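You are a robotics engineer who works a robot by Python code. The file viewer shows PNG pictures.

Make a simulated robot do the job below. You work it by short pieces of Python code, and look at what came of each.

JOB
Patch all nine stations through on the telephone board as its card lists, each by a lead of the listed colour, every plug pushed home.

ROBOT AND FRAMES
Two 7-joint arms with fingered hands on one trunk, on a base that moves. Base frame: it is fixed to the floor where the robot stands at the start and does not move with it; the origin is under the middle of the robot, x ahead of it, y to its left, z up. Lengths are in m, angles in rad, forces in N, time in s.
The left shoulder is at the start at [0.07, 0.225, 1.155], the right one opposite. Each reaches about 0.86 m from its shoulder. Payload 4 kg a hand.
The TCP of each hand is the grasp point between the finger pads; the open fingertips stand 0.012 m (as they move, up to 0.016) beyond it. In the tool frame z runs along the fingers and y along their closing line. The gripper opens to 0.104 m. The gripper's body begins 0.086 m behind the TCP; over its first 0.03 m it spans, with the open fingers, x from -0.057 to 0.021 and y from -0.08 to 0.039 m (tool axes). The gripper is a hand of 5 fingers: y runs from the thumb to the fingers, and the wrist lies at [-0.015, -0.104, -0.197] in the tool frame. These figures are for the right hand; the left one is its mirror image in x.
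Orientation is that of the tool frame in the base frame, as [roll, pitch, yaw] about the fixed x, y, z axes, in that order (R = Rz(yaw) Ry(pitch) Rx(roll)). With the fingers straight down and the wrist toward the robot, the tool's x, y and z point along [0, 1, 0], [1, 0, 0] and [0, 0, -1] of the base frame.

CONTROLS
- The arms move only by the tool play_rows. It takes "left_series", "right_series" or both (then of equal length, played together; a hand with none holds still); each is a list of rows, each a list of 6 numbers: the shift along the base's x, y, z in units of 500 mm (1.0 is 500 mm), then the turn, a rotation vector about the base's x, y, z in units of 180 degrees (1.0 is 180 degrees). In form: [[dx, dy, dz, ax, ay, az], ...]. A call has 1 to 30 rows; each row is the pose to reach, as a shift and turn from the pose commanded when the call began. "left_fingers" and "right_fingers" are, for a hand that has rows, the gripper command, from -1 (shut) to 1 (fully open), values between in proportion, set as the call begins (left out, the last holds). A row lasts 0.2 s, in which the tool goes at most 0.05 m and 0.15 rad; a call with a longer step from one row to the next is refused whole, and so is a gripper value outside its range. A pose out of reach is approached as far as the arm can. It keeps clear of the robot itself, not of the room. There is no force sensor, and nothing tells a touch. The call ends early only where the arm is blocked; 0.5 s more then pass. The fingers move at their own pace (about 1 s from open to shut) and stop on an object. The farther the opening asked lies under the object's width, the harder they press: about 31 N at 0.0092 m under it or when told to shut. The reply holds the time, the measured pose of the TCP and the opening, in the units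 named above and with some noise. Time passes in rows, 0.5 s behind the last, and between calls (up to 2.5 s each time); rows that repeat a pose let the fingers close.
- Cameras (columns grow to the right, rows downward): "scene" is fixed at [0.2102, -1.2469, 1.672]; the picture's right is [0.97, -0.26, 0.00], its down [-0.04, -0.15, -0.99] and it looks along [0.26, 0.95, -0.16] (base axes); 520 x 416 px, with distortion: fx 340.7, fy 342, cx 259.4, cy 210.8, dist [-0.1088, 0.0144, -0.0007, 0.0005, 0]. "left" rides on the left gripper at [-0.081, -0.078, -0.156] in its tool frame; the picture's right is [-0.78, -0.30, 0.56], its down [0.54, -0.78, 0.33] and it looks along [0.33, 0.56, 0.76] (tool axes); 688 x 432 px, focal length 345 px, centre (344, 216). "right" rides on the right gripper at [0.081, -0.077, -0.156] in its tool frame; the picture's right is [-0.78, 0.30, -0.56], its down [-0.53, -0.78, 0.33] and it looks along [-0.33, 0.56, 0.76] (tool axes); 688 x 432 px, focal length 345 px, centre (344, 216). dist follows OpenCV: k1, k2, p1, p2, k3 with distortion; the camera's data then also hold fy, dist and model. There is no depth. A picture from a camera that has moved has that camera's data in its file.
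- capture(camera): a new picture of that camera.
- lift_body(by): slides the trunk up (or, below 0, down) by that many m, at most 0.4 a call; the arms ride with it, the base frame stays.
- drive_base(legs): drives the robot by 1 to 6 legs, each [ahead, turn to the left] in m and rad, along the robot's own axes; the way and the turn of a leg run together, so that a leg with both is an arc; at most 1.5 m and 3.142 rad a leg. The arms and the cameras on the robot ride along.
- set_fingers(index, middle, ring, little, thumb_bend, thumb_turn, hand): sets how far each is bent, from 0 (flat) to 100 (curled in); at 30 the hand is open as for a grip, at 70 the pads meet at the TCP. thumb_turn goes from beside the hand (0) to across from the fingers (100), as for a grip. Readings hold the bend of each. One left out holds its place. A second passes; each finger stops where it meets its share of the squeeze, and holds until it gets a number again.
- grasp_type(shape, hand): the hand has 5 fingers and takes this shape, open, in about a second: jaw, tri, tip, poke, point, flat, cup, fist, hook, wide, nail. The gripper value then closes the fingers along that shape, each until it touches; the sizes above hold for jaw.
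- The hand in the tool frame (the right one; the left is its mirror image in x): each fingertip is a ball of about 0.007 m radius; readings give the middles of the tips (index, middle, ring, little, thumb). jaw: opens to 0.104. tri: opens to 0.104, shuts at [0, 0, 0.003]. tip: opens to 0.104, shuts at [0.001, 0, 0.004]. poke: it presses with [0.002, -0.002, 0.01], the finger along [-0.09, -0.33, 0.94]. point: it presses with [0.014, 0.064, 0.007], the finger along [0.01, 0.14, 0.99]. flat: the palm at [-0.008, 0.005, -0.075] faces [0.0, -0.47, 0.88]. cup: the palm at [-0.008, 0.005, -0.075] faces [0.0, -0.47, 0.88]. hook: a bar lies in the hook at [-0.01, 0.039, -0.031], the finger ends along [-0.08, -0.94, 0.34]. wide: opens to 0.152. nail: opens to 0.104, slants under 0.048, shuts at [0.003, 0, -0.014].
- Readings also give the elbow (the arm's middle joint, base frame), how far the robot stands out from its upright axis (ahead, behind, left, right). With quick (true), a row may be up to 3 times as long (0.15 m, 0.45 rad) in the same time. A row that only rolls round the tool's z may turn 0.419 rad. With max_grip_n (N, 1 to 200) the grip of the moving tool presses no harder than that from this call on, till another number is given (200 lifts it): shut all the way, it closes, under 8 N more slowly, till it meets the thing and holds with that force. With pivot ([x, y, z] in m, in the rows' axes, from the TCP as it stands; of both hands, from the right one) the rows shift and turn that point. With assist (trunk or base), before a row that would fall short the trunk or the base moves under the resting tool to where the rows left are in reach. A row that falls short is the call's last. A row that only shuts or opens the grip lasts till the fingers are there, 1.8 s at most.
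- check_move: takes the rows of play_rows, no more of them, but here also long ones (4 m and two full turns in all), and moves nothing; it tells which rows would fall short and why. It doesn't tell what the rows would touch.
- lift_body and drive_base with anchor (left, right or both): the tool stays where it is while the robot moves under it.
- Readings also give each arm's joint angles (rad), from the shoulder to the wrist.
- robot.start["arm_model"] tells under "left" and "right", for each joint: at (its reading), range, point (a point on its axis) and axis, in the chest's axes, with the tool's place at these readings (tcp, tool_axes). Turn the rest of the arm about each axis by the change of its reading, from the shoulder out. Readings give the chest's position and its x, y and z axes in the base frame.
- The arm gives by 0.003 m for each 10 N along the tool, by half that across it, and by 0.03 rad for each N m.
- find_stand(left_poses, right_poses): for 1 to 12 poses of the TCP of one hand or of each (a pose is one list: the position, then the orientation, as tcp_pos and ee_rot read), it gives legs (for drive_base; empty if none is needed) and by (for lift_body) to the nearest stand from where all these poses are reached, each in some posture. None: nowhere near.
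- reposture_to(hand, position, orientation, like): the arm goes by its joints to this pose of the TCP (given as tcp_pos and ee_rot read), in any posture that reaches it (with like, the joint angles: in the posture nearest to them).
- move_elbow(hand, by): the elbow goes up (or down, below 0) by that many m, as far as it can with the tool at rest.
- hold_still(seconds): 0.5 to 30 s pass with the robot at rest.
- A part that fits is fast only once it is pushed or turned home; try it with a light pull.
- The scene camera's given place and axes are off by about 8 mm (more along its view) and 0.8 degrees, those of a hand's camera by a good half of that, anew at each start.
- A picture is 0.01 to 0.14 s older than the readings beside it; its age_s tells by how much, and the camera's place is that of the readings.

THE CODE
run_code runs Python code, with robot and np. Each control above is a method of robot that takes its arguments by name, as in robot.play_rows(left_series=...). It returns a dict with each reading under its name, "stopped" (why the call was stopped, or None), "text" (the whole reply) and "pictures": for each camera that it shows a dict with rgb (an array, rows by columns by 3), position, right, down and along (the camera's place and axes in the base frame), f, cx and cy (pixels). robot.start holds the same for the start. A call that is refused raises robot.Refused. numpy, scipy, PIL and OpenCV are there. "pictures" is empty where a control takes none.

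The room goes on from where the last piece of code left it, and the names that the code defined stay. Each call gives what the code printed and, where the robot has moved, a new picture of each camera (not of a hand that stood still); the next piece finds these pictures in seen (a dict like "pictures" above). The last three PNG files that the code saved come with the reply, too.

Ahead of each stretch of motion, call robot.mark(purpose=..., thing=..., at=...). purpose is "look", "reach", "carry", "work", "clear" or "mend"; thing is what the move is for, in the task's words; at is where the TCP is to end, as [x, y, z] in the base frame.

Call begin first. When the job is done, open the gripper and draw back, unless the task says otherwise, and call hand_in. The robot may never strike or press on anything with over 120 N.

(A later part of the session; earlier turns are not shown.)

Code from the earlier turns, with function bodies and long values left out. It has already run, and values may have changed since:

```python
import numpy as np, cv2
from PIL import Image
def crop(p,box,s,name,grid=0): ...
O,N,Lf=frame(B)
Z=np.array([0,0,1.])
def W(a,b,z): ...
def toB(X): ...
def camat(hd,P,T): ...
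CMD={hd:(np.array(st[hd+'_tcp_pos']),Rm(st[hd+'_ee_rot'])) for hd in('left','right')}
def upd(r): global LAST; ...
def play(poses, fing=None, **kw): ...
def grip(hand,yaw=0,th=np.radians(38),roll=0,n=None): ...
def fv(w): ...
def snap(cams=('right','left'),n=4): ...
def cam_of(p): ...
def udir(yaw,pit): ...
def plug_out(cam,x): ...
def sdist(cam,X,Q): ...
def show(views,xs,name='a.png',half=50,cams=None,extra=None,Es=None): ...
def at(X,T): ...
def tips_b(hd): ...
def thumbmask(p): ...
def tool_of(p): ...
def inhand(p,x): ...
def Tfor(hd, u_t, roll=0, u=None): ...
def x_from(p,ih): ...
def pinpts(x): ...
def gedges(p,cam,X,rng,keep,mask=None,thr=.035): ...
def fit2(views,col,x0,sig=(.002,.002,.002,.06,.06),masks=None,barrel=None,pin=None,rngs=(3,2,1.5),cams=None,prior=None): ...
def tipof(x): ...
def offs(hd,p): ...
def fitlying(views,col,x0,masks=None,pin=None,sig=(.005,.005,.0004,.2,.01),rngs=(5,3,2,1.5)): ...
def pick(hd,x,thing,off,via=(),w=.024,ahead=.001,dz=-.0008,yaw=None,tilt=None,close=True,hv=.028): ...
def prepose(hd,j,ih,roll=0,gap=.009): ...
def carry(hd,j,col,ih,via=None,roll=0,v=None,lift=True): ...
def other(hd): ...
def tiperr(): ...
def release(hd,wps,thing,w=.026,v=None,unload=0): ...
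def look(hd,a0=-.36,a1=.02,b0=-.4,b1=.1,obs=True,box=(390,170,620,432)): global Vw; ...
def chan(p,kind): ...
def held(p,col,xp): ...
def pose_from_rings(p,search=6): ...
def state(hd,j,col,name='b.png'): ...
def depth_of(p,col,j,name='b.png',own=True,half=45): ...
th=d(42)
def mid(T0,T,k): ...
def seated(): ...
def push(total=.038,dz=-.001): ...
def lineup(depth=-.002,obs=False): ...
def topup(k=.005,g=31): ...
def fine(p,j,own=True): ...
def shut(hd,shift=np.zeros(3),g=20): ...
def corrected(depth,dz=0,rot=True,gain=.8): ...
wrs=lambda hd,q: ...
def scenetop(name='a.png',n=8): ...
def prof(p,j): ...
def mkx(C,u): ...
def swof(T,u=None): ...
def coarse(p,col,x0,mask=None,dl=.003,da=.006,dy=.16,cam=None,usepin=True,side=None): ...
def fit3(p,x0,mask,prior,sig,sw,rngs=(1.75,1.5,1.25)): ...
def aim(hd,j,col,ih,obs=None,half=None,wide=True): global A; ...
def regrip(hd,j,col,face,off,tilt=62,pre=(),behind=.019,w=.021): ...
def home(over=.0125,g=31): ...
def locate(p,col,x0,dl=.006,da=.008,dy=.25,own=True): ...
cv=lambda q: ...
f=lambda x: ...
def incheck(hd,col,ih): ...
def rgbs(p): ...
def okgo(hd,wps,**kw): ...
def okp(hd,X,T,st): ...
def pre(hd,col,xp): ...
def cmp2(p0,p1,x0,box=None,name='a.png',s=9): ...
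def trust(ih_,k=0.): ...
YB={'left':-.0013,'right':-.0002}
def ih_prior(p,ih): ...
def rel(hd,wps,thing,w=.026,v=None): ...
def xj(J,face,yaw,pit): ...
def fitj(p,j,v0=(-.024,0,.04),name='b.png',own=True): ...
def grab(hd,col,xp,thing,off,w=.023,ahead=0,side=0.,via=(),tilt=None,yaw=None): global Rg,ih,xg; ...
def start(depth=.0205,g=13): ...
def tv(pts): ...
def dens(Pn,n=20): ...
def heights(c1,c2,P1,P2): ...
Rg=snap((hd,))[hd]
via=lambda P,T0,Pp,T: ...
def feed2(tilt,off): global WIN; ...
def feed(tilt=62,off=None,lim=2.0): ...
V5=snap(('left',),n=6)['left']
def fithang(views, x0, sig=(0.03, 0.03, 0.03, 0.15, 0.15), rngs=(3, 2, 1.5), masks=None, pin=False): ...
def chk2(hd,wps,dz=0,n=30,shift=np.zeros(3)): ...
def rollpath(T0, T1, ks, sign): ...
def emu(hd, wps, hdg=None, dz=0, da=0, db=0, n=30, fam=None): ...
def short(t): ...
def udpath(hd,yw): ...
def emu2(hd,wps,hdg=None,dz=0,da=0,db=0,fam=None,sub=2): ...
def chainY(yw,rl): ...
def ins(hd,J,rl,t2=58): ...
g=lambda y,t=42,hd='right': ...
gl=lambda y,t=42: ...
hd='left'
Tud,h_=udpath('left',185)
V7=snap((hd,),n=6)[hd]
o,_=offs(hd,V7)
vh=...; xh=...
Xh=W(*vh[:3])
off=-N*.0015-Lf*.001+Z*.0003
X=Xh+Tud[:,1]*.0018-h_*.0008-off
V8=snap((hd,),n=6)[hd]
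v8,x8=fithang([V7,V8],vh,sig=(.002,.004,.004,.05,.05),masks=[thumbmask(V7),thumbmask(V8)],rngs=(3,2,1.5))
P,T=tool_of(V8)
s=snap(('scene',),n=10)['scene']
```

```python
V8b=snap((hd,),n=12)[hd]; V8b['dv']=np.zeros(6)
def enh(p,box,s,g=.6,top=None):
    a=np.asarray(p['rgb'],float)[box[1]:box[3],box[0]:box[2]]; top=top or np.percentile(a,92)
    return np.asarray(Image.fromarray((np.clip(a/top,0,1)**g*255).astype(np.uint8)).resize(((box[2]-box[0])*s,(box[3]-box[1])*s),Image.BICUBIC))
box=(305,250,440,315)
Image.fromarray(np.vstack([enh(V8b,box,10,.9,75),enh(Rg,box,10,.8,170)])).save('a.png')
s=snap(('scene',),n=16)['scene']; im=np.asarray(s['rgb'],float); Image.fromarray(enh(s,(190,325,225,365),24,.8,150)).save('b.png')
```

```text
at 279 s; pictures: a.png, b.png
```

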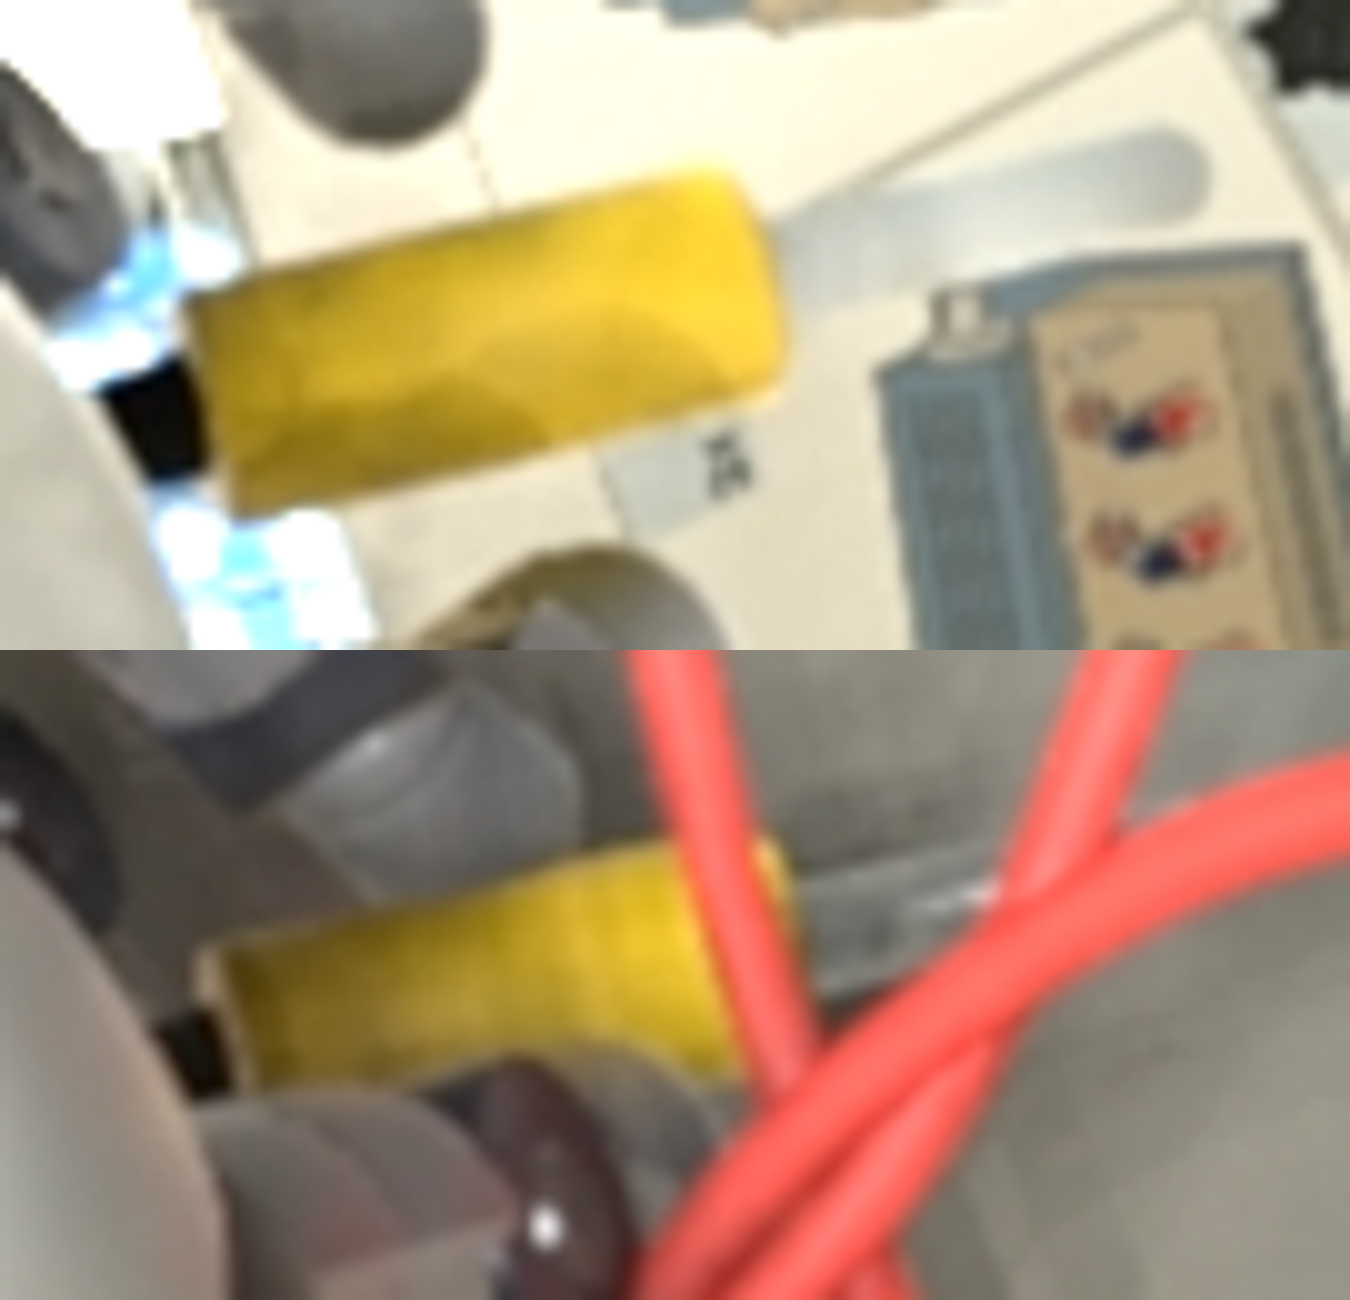

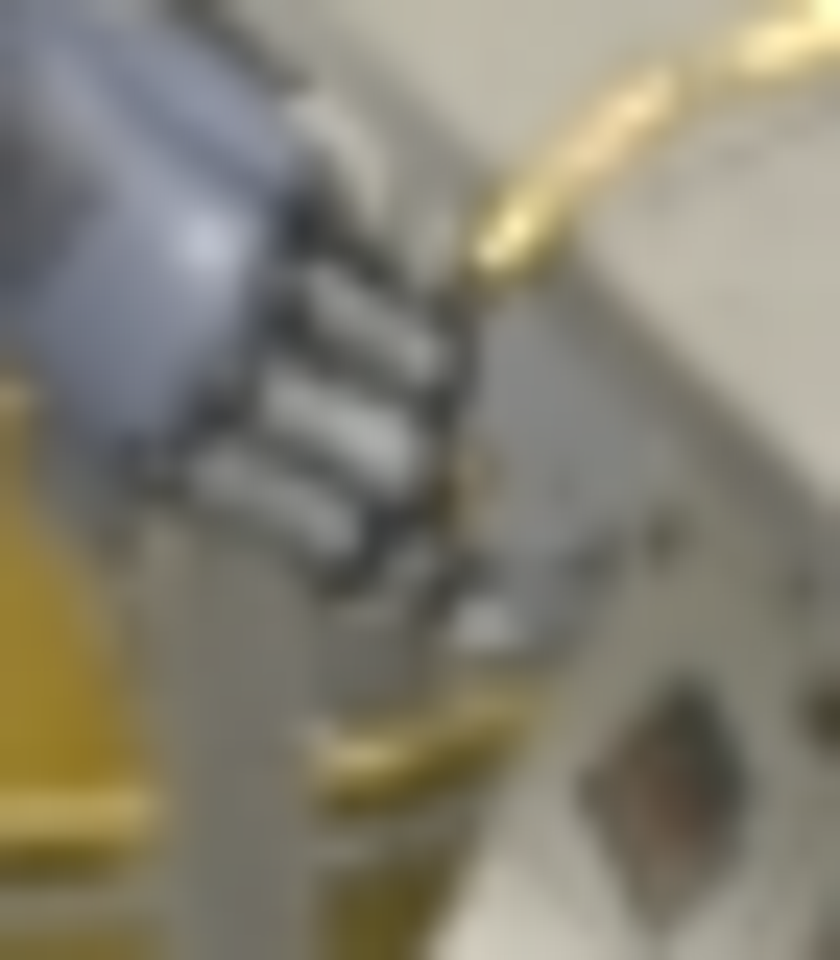

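```python
shut(hd,-h_*.0022+Tud[:,1]*.001-Z*.001); Rg=snap((hd,),n=10)[hd]; Rg['dv']=np.zeros(6)
P,T=tool_of(Rg); tpm=Rg['tips'][[0,4]].mean(0); C=toB(P+T@(tpm+[0,YB['left'],0]))
col='yellow'; x0=np.r_[C,xh[3],xh[4]]; ih=(tpm+[0,YB['left'],0],T.T@(-Z)); print(ih)
Image.fromarray(np.vstack([enh(V8b,box,10,.9,75),enh(Rg,box,10,.9,75)])).save('a.png')
vg,xg=fithang([Rg],np.r_[C,.004,.004],sig=(.001,.0006,.003,.05,.05),masks=[thumbmask(Rg)],rngs=(4,3,2,1.5)); show([Rg],[xg],'b.png',half=[65]); ih=inhand(Rg,xg); print(ih,C)
```

```text
left at [-0.3988  0.1004  0.755 ] err mm [-1.1  0.7 -0. ] rot [-0.001  0.004 -0.001] w 0.0105 t 280.2
[[0.0002, 0.0127, 0.004], [0.0001, -0.013, 0.0026]]
(array([ 0.0002, -0.0024,  0.0033]), array([-0.7406, -0.0003,  0.672 ]))
hang [-0.399   0.101   0.7534 -0.0276 -0.023 ] [48]
(array([-0.0016, -0.0018,  0.0019]), array([-0.7572,  0.025 ,  0.6527])) [-0.3968  0.1014  0.7538]
at 280 s; pictures: scene, left, a.png, b.png
```

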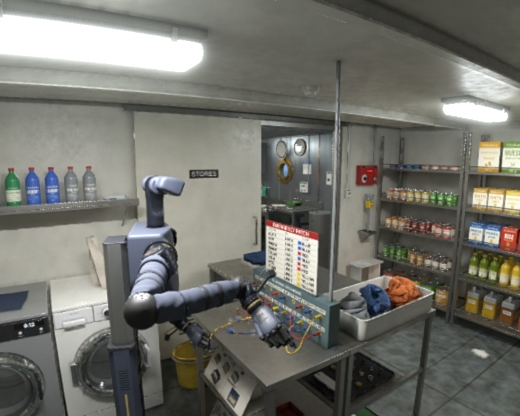

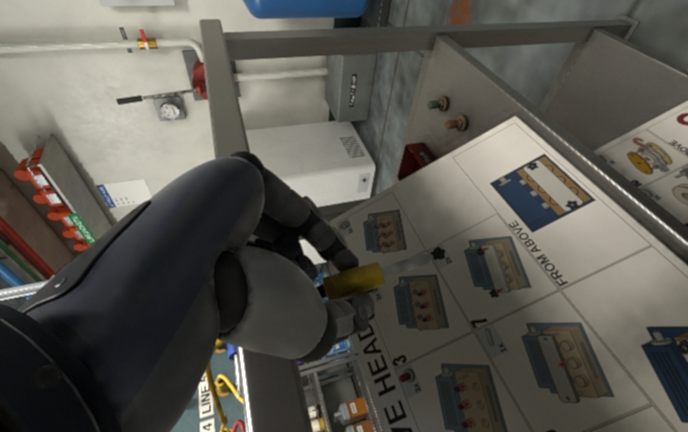

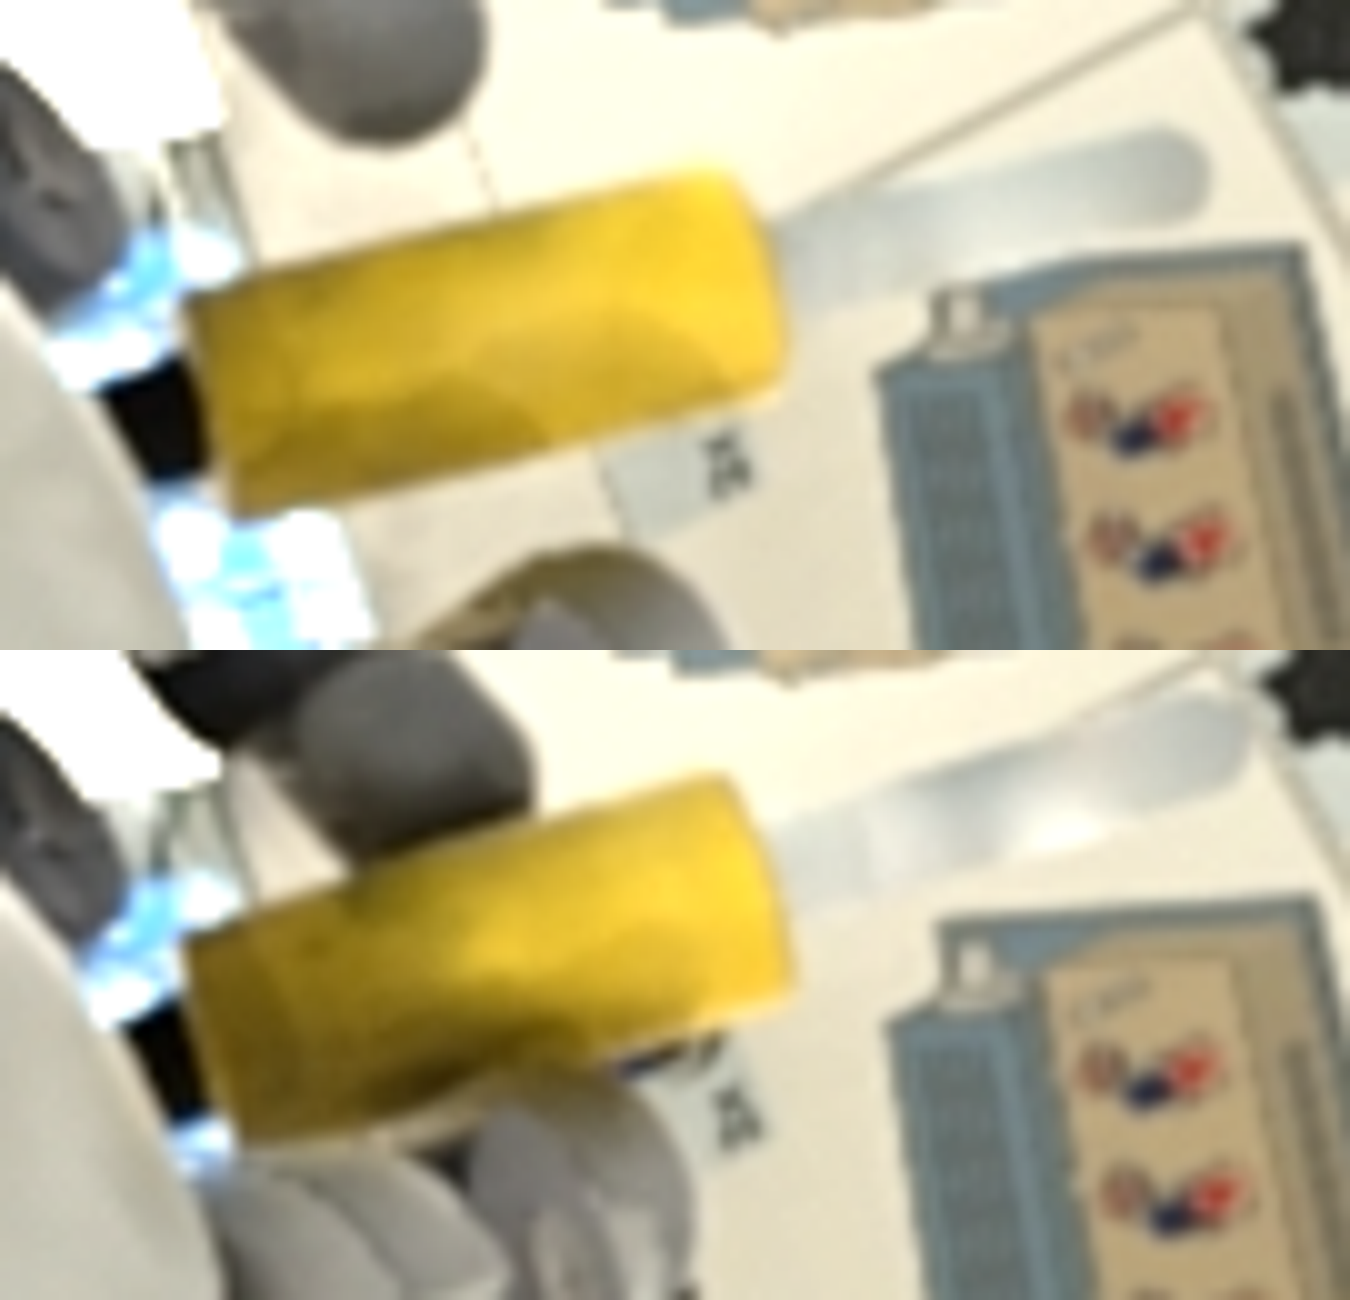

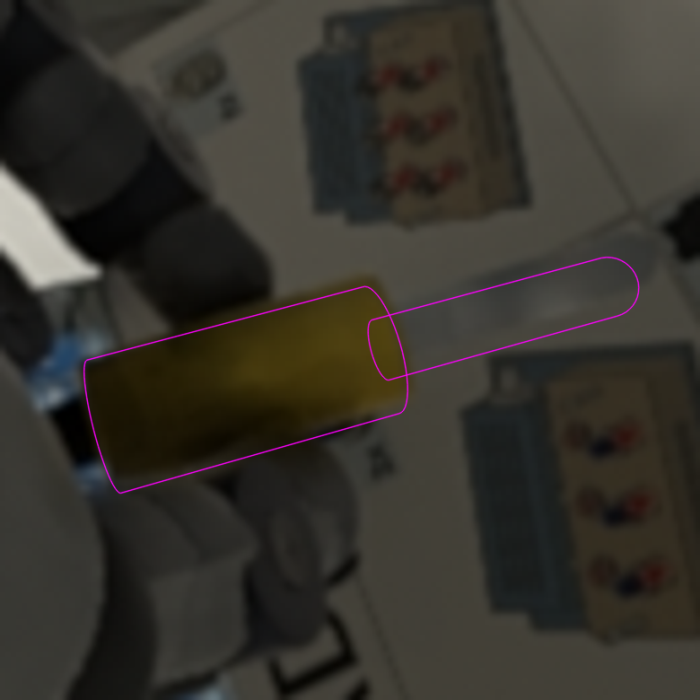

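```python
def virt(p):
    q=dict(p); hd=p['cam']; P0,T0=W(-.2,.1,.9),grip(hd,0,th); c=camat(hd,P0,T0)
    for k in('position','right','down','along'): q[k]=c[k]
    q['tcp']=(P0,T0); q['dv']=np.zeros(6); return q
def infit(p,col,ih,gain=1.,pits=(0,.06,.12,.18),name='a.png',sw_=.002):
    q=virt(p); q['rgb']=np.clip(np.asarray(p['rgb'],float)*gain,0,255); m=thumbmask(q); x0=x_from(q,ih_prior(q,ih)); u0=udir(x0[3],x0[4]); T=tool_of(q)[1]; sw=swof(T,u0); c=[]
    for dp in pits:
        x1=coarse(q,col,mkx(W(*x0[:3]),u0+sw[1]*dp),m,dl=.0024,da=.003,dy=.15,side=sw[0]); x,sc_,dv=fit3(q,x1,m,x0,np.array([.003,.0007,sw_,.15,.15]),sw)
        i2=inhand(q,x); dl=T@(q['tips'][[0,4]].mean(0)-i2[0]); print(x[3:].round(3),sc_,'tips-plug',(np.array([dl@u0,dl@sw[0],dl@sw[1]])*1e3).round(1)); c.append((sc_[0]+sc_[1]*.5+sc_[2]/200,x))
    x=max(c,key=lambda z:z[0])[1]; show([q],[x],name,half=[70]); return inhand(q,x),q,x
Rg=snap((hd,),n=10)[hd]; print(Rg['tips'][[0,4]])
ih,Rq,xq=infit(Rg,col,(tpm+[0,YB['left'],0],T.T@(-Z)),gain=2.5); print(ih)
```

```text
[[ 0.0002  0.0127  0.004 ]
 [ 0.0001 -0.013   0.0026]]
[ 0.096 -0.032] (0.1, 0.55, 100) tips-plug [-0.2  1.7 -3.2]
[0.065 0.036] (0.15, 0.56, 104) tips-plug [-0.5  1.5 -2.7]
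[0.021 0.137] (0.64, 0.56, 103) tips-plug [-0.2  2.  -3.8]
[0.012 0.157] (0.64, 0.56, 94) tips-plug [-0.   1.9 -3.6]
(array([-0.0026, -0.0021,  0.0006]), array([-0.8275,  0.0206,  0.561 ]))
at 280 s; pictures: a.png
```

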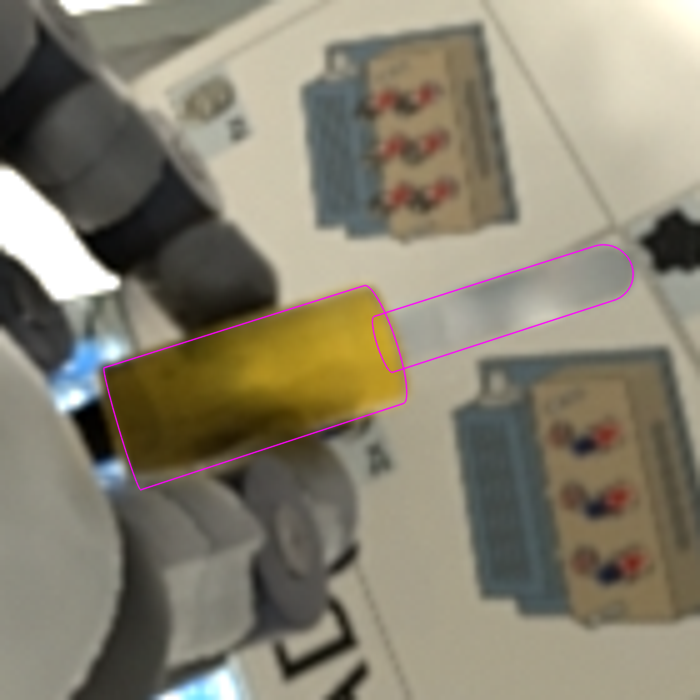

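```python
P,T=CMD[hd]; robot.mark(purpose='mend',thing='the hanging yellow plug for STERN',at=(P+h_*.003).tolist())
play({hd:[(P,T),(P+h_*.003,T)]},{hd:fv(.022)})
V9=snap((hd,),n=10)[hd]; V9b=snap((hd,),n=4)[hd]
Image.fromarray(np.vstack([enh(V8b,box,10,.9,75),enh(V9,box,10,.9,75)])).save('b.png')
def freefit(p,col,ih,gain=2.5):
    q=virt(p); q['rgb']=np.clip(np.asarray(p['rgb'],float)*gain,0,255); m=thumbmask(q); x0=x_from(q,ih); u0=udir(x0[3],x0[4]); T=tool_of(q)[1]; sw=swof(T,u0)
    x1=coarse(q,col,x0,m,dl=.004,da=.003,dy=.08,side=sw[0]); x,sc_,dv=fit3(q,x1,m,x0,np.array([.004,.004,.004,.01,.01]),sw)
    i2=inhand(q,x); dl=T@(q['tips'][[0,4]].mean(0)-i2[0]); print(x[3:].round(3),sc_,'tips-plug',(np.array([dl@u0,dl@sw[0],dl@sw[1]])*1e3).round(1)); show([q],[x],'a.png',half=[70]); return i2
ihv=(tpm+[0,YB['left'],0],T.T@(-Z)); freefit(V8b,col,ihv); freefit(V9,col,ihv);
```

```text
left at [-0.4005  0.099   0.7557] err mm [ 0.2 -0.9  0.7] rot [-0.001  0.004 -0.001] w 0.0221 t 281.5
[-0.007  0.009] (0.91, 1.05, 129) tips-plug [-2.1 -0.8  4.9]
[0.018 0.011] (0.07, 0.63, 84) tips-plug [ 0.6  4.  -3.5]
at 282 s; pictures: scene, left, b.png, a.png
```

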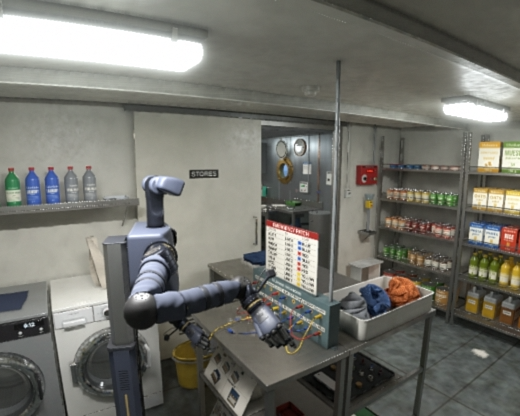

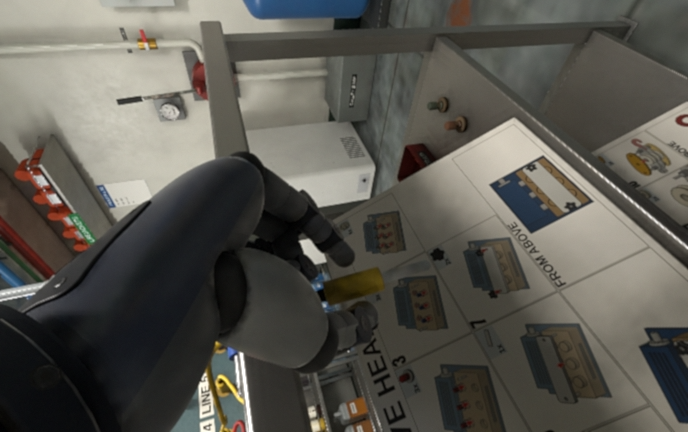

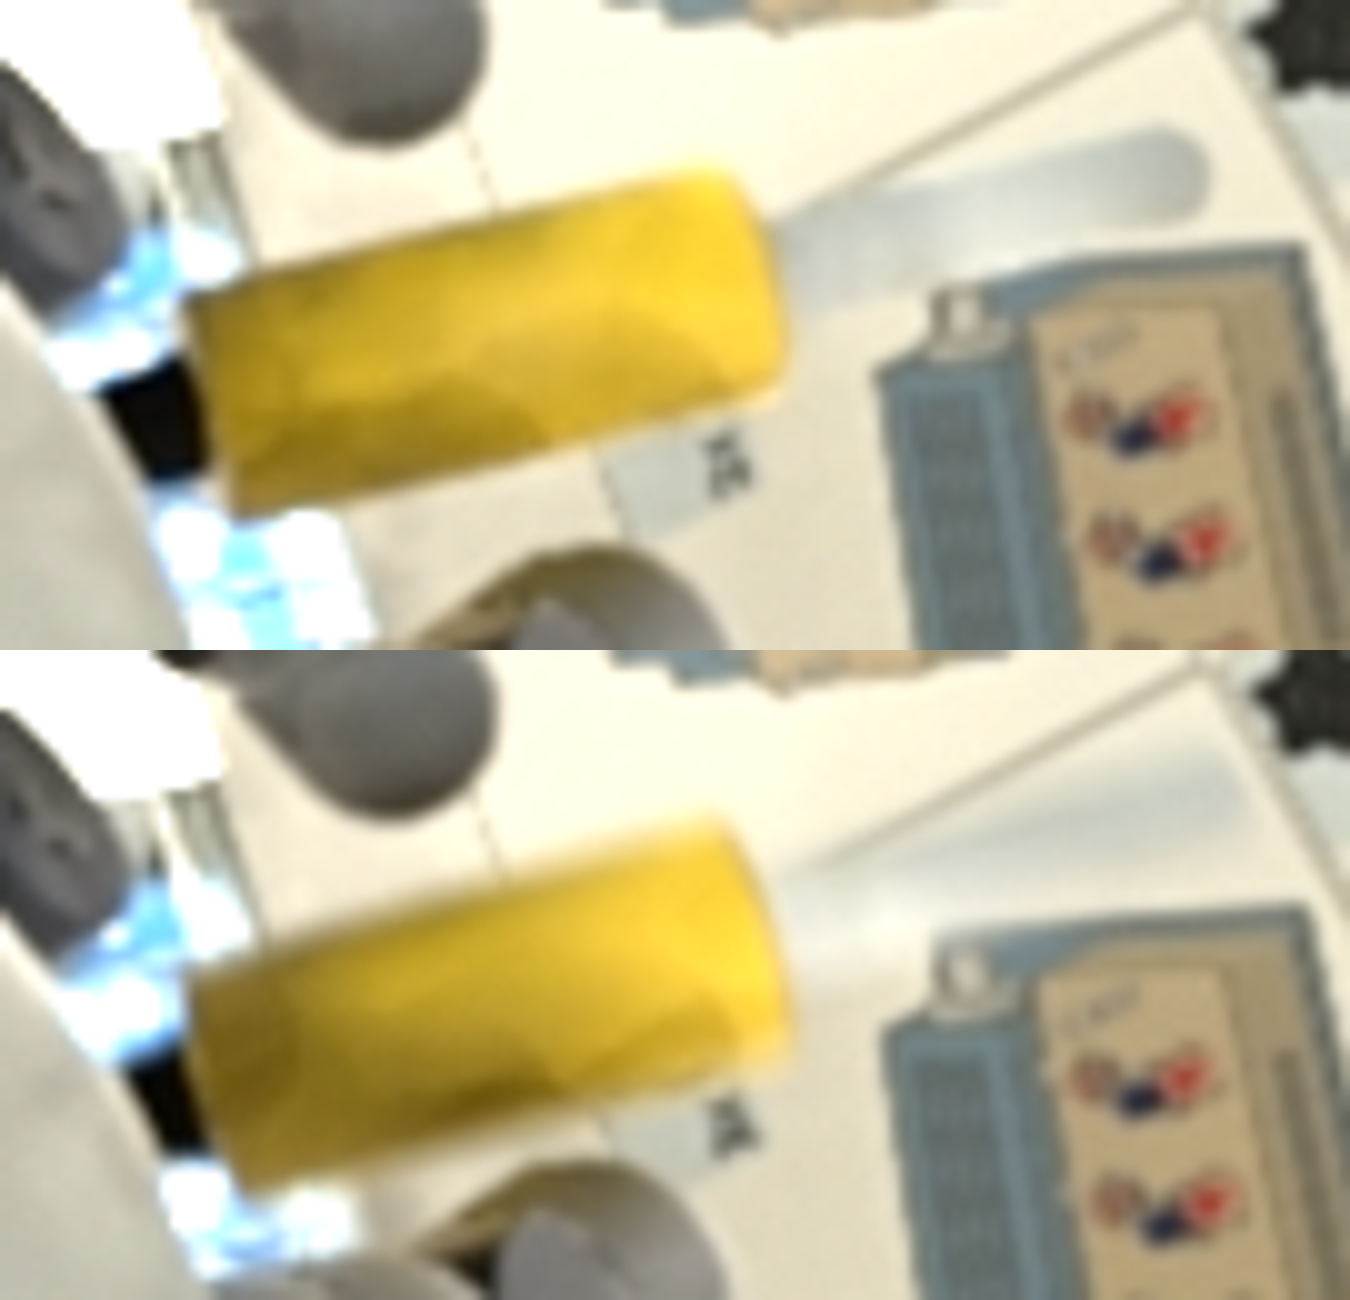

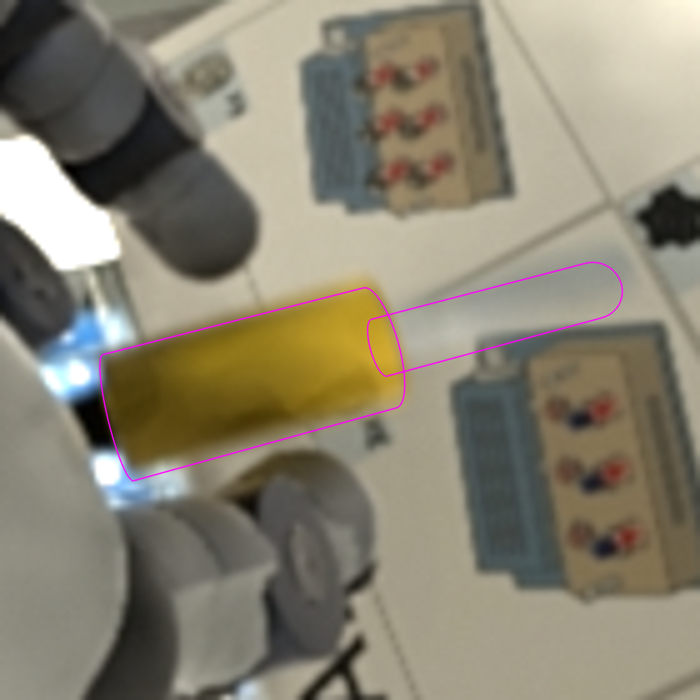

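```python
fr=[]
for i in range(6):
    for k in range(3): r=robot.capture(camera='left')
    fr.append(dict(rgb=r['pictures']['left']['rgb'].astype(float),t=r.get('time_s')))
print([f_['t'] for f_ in fr])
ims=[enh(f_,box,6,.9,75) for f_ in fr]; Image.fromarray(np.vstack([np.hstack(ims[i:i+2]) for i in(0,2,4)])).save('a.png')
```

```text
[None, None, None, None, None, None]
at 284 s; pictures: a.png
```

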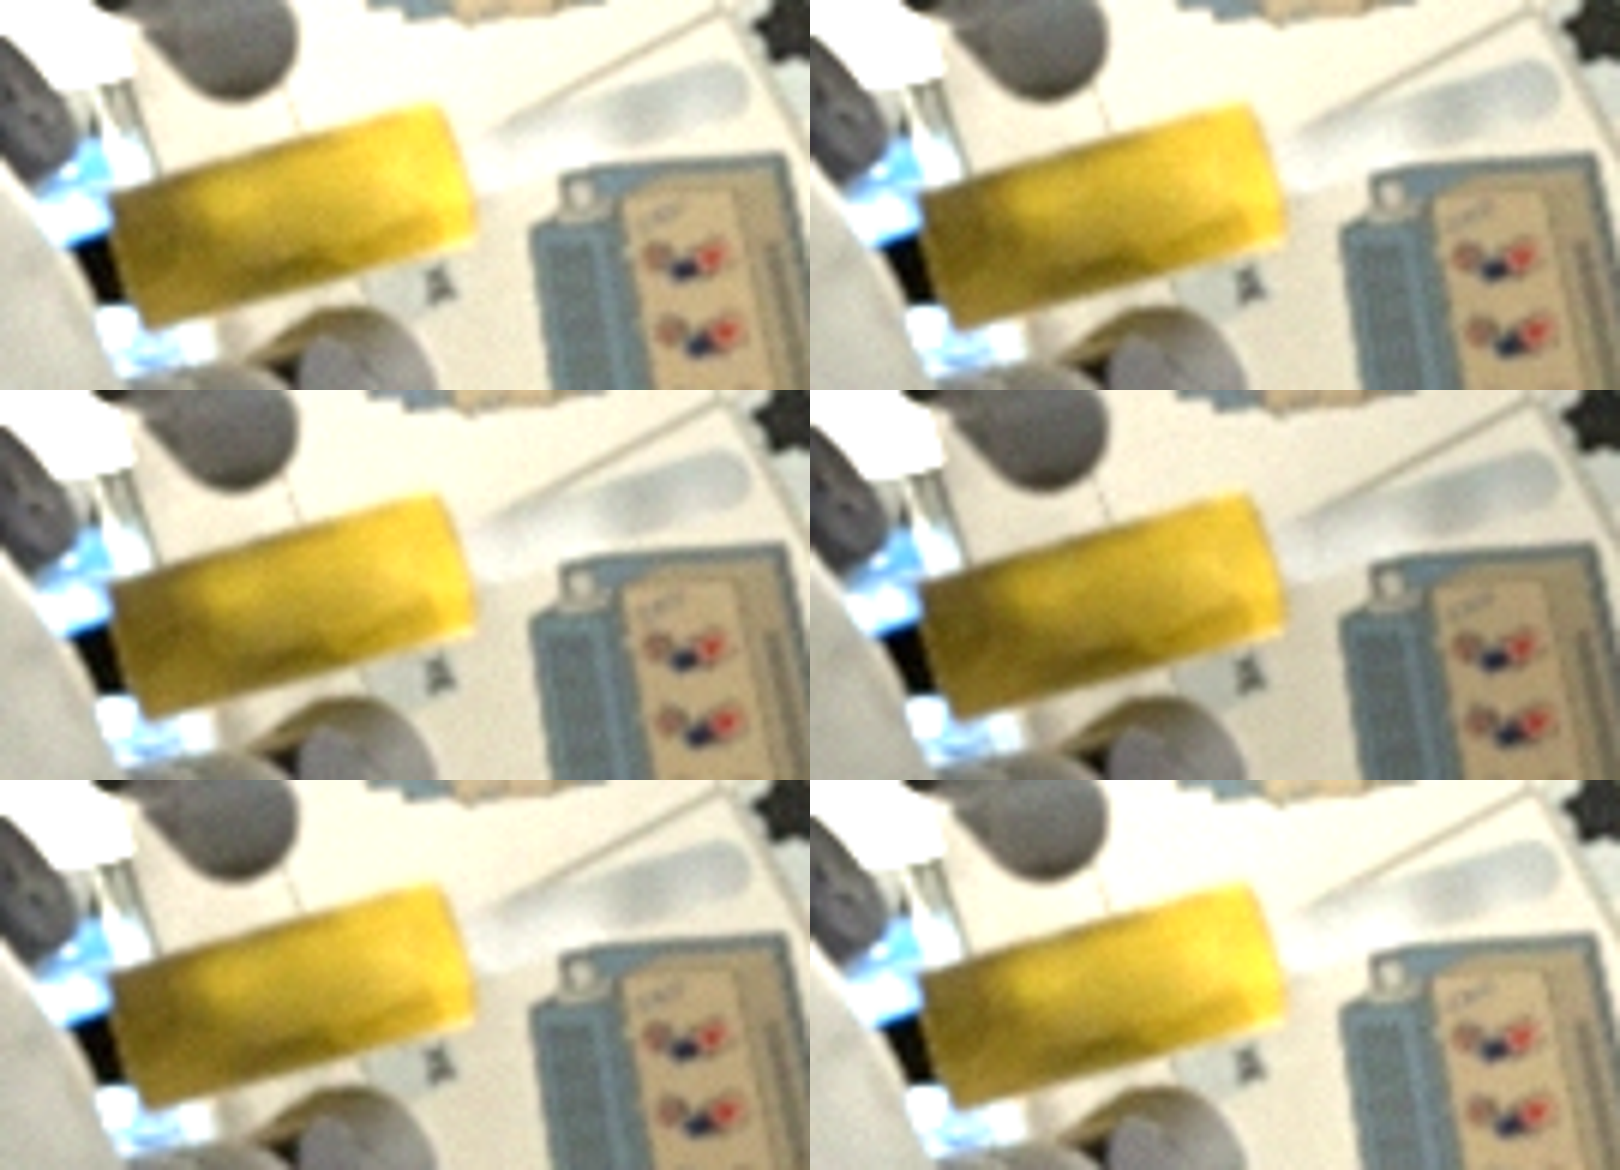

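```python
V9=snap((hd,),n=8)[hd]; Image.fromarray(np.vstack([enh(V8b,box,10,.9,75),enh(V9,box,10,.9,75)])).save('b.png'); freefit(V9,col,ihv);
```

```text
[0.043 0.014] (0.12, 0.91, 106) tips-plug [-0.3  2.5 -1.1]
at 284 s; pictures: b.png, a.png
```

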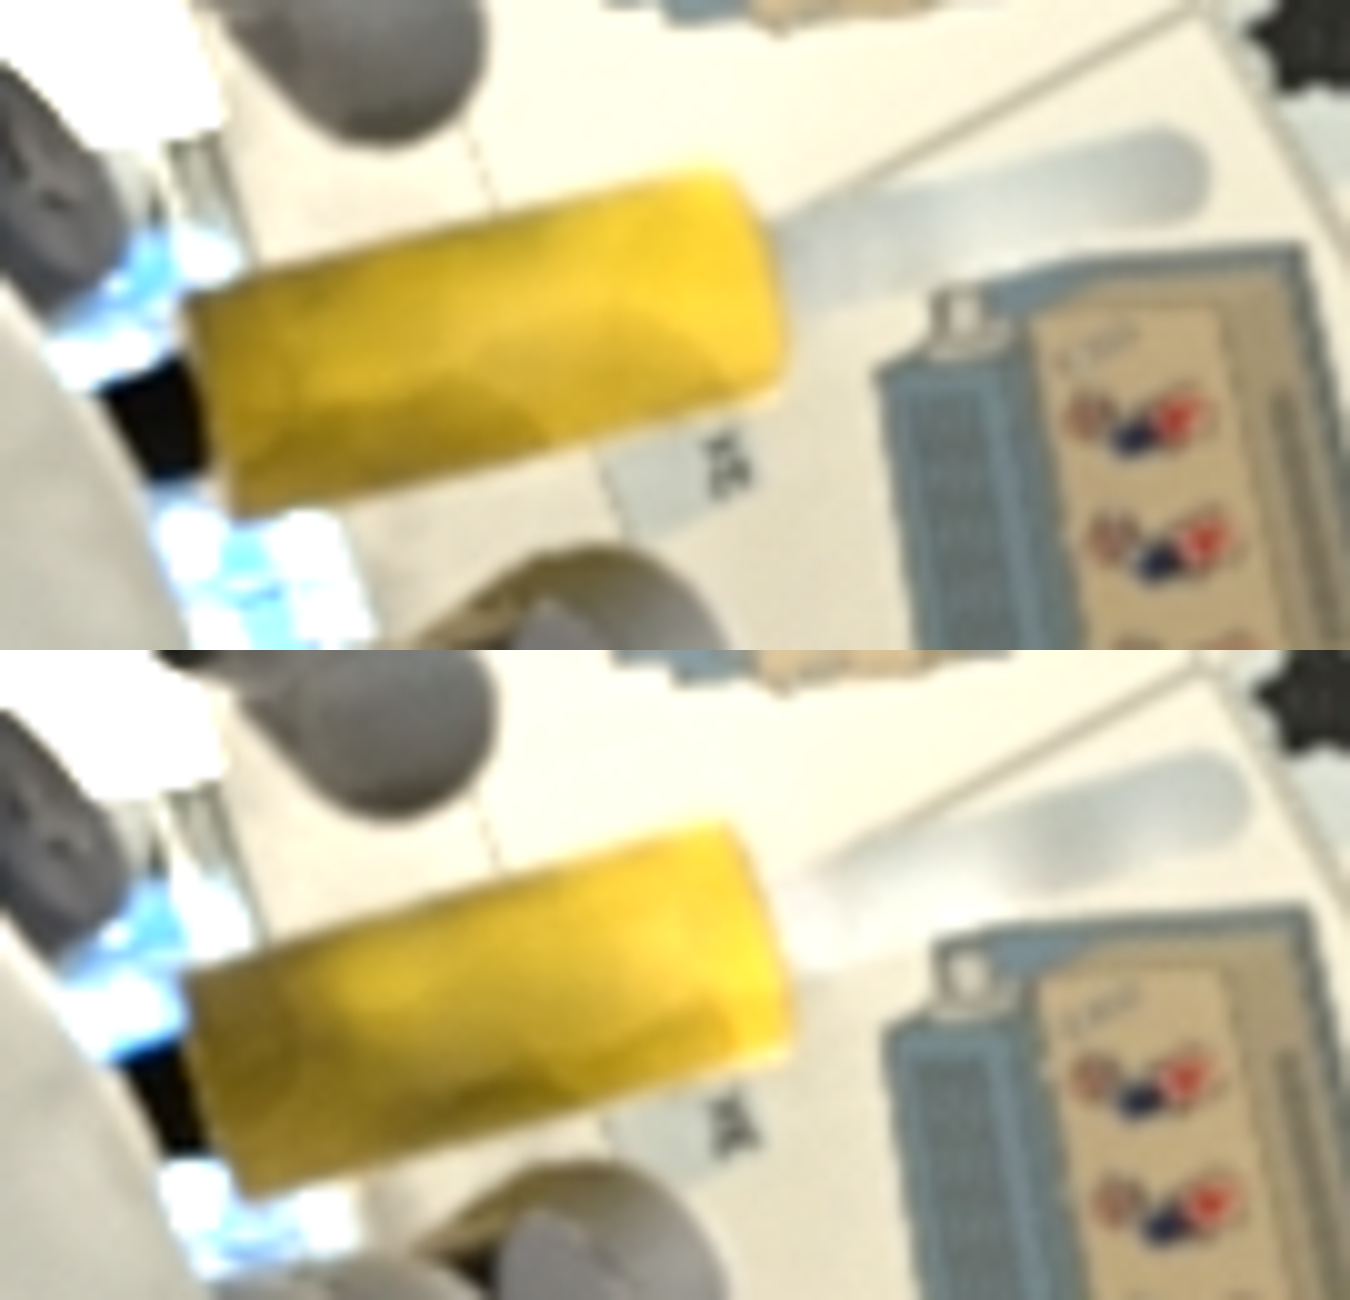

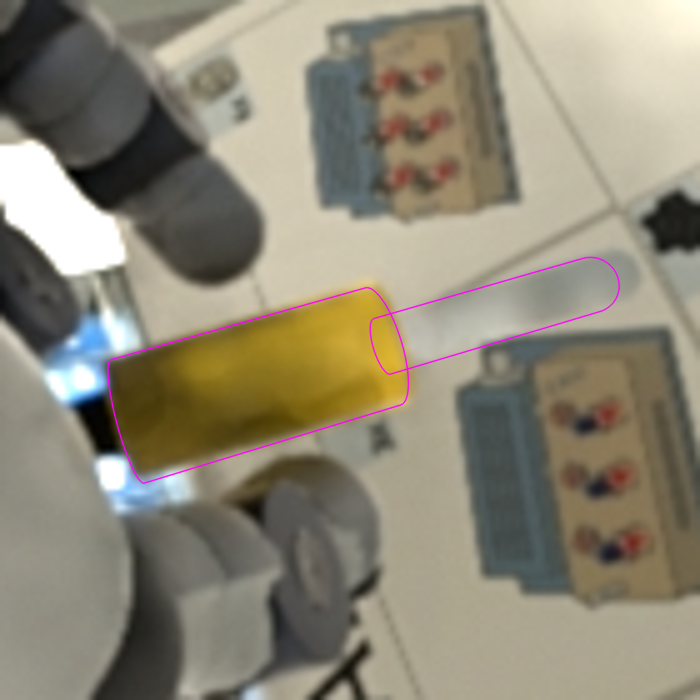

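```python
r=upd(robot.hold_still(seconds=1.5)); fr=[]
for i in range(6):
    r=robot.capture(camera='left'); fr.append(dict(rgb=r['pictures']['left']['rgb'].astype(float)))
ims=[enh(f_,box,6,.9,75) for f_ in fr]; Image.fromarray(np.vstack([np.hstack(ims[i:i+2]) for i in(0,2,4)])).save('a.png')
```

```text
at 285 s; pictures: scene, a.png
```

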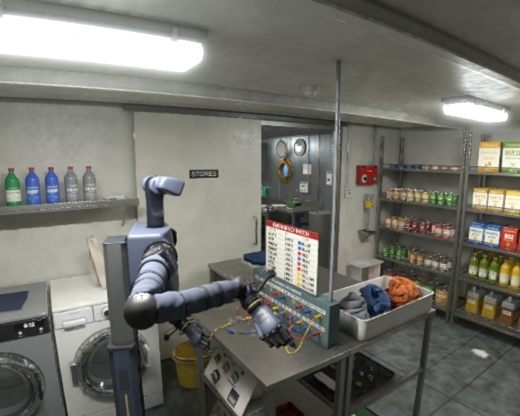

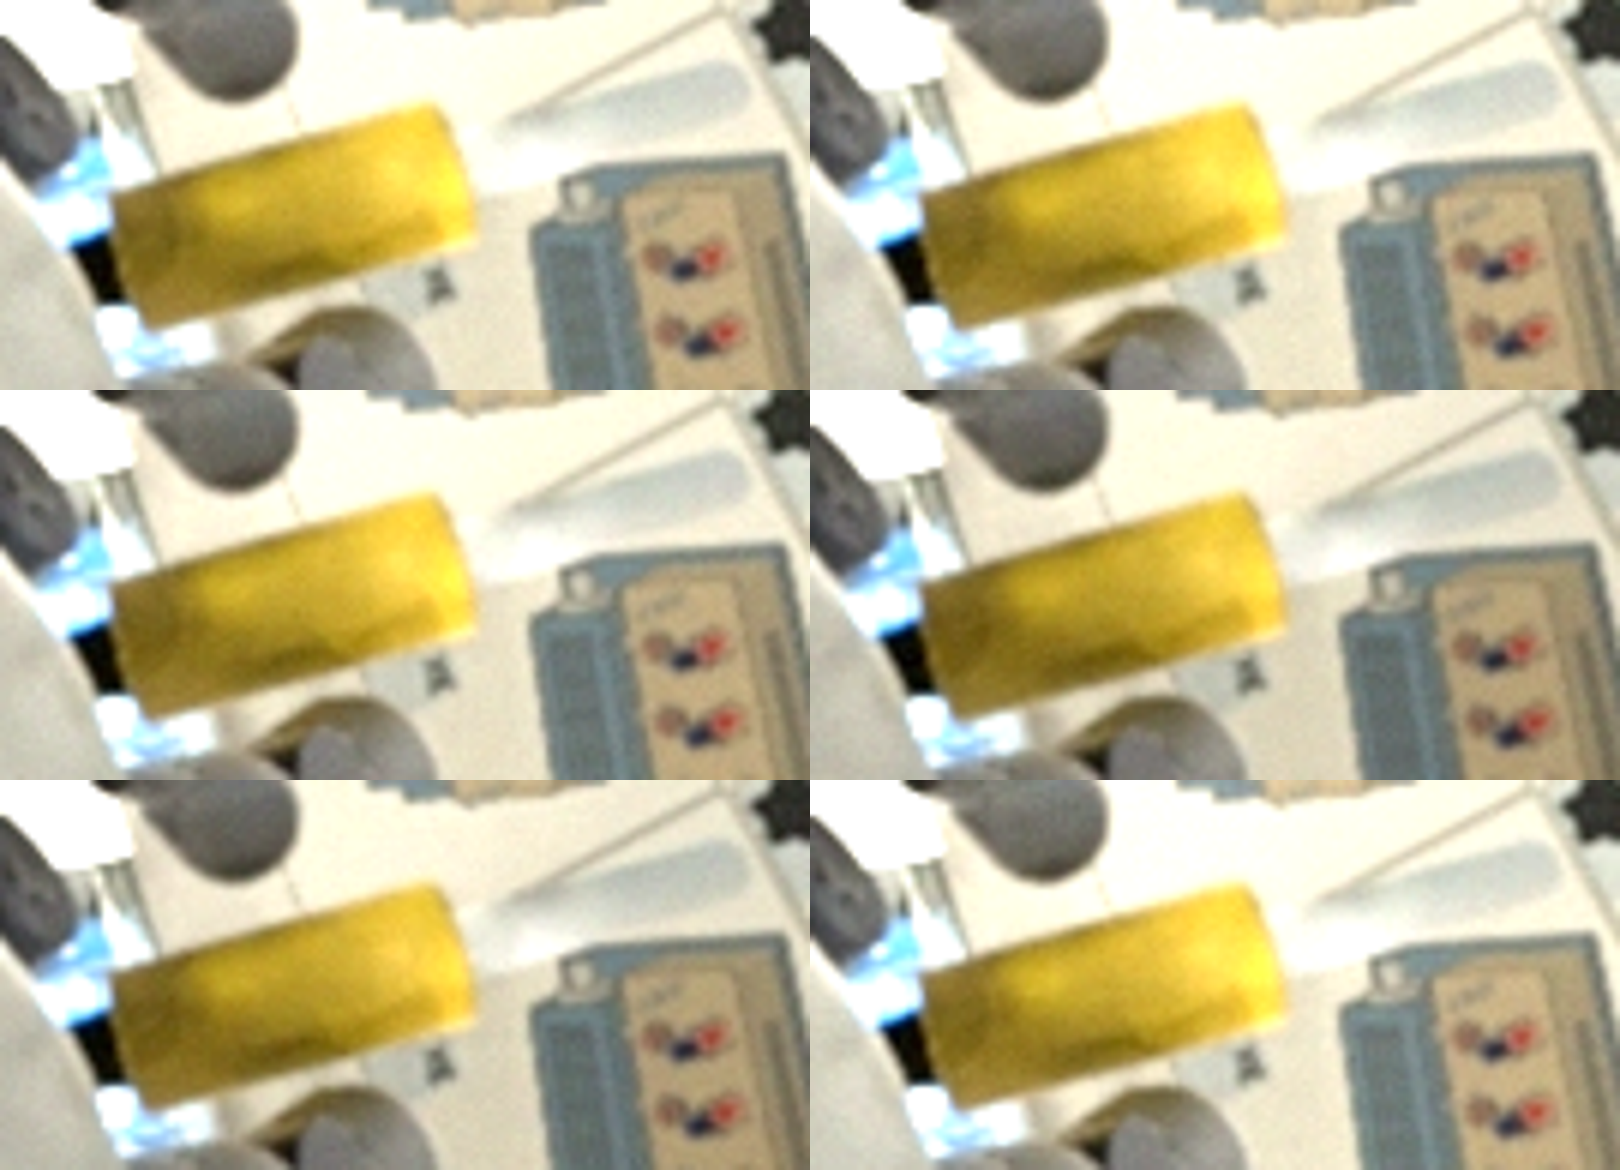

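```python
shut(hd,h_*.002-Tud[:,1]*.0005); Rg=snap((hd,),n=10)[hd]; print(Rg['tips'][[0,4]])
ih,Rq,xq=infit(Rg,col,ihv,gain=2.5); print(ih)
```

```text
left at [-0.4029  0.1002  0.7551] err mm [-0.2 -0.3  0.1] rot [-0.001  0.004 -0.001] w 0.0073 t 286.1
[[-0.0008, 0.0119, 0.0048], [0.0, -0.0142, 0.0027]]
[[-0.0008  0.0119  0.0048]
 [ 0.     -0.0142  0.0027]]
[0.052 0.008] (0.13, 0.83, 107) tips-plug [0.4 1.9 1.3]
[0.003 0.124] (0.69, 0.79, 116) tips-plug [0.6 2.4 0.3]
[0.003 0.124] (0.7, 0.79, 116) tips-plug [0.6 2.4 0.3]
[-0.035  0.207] (0.69, 0.78, 98) tips-plug [1.3 2.  1.2]
(array([ 0.0002, -0.0036,  0.0036]), array([-0.8204,  0.0031,  0.5718]))
at 286 s; pictures: scene, left, a.png
```

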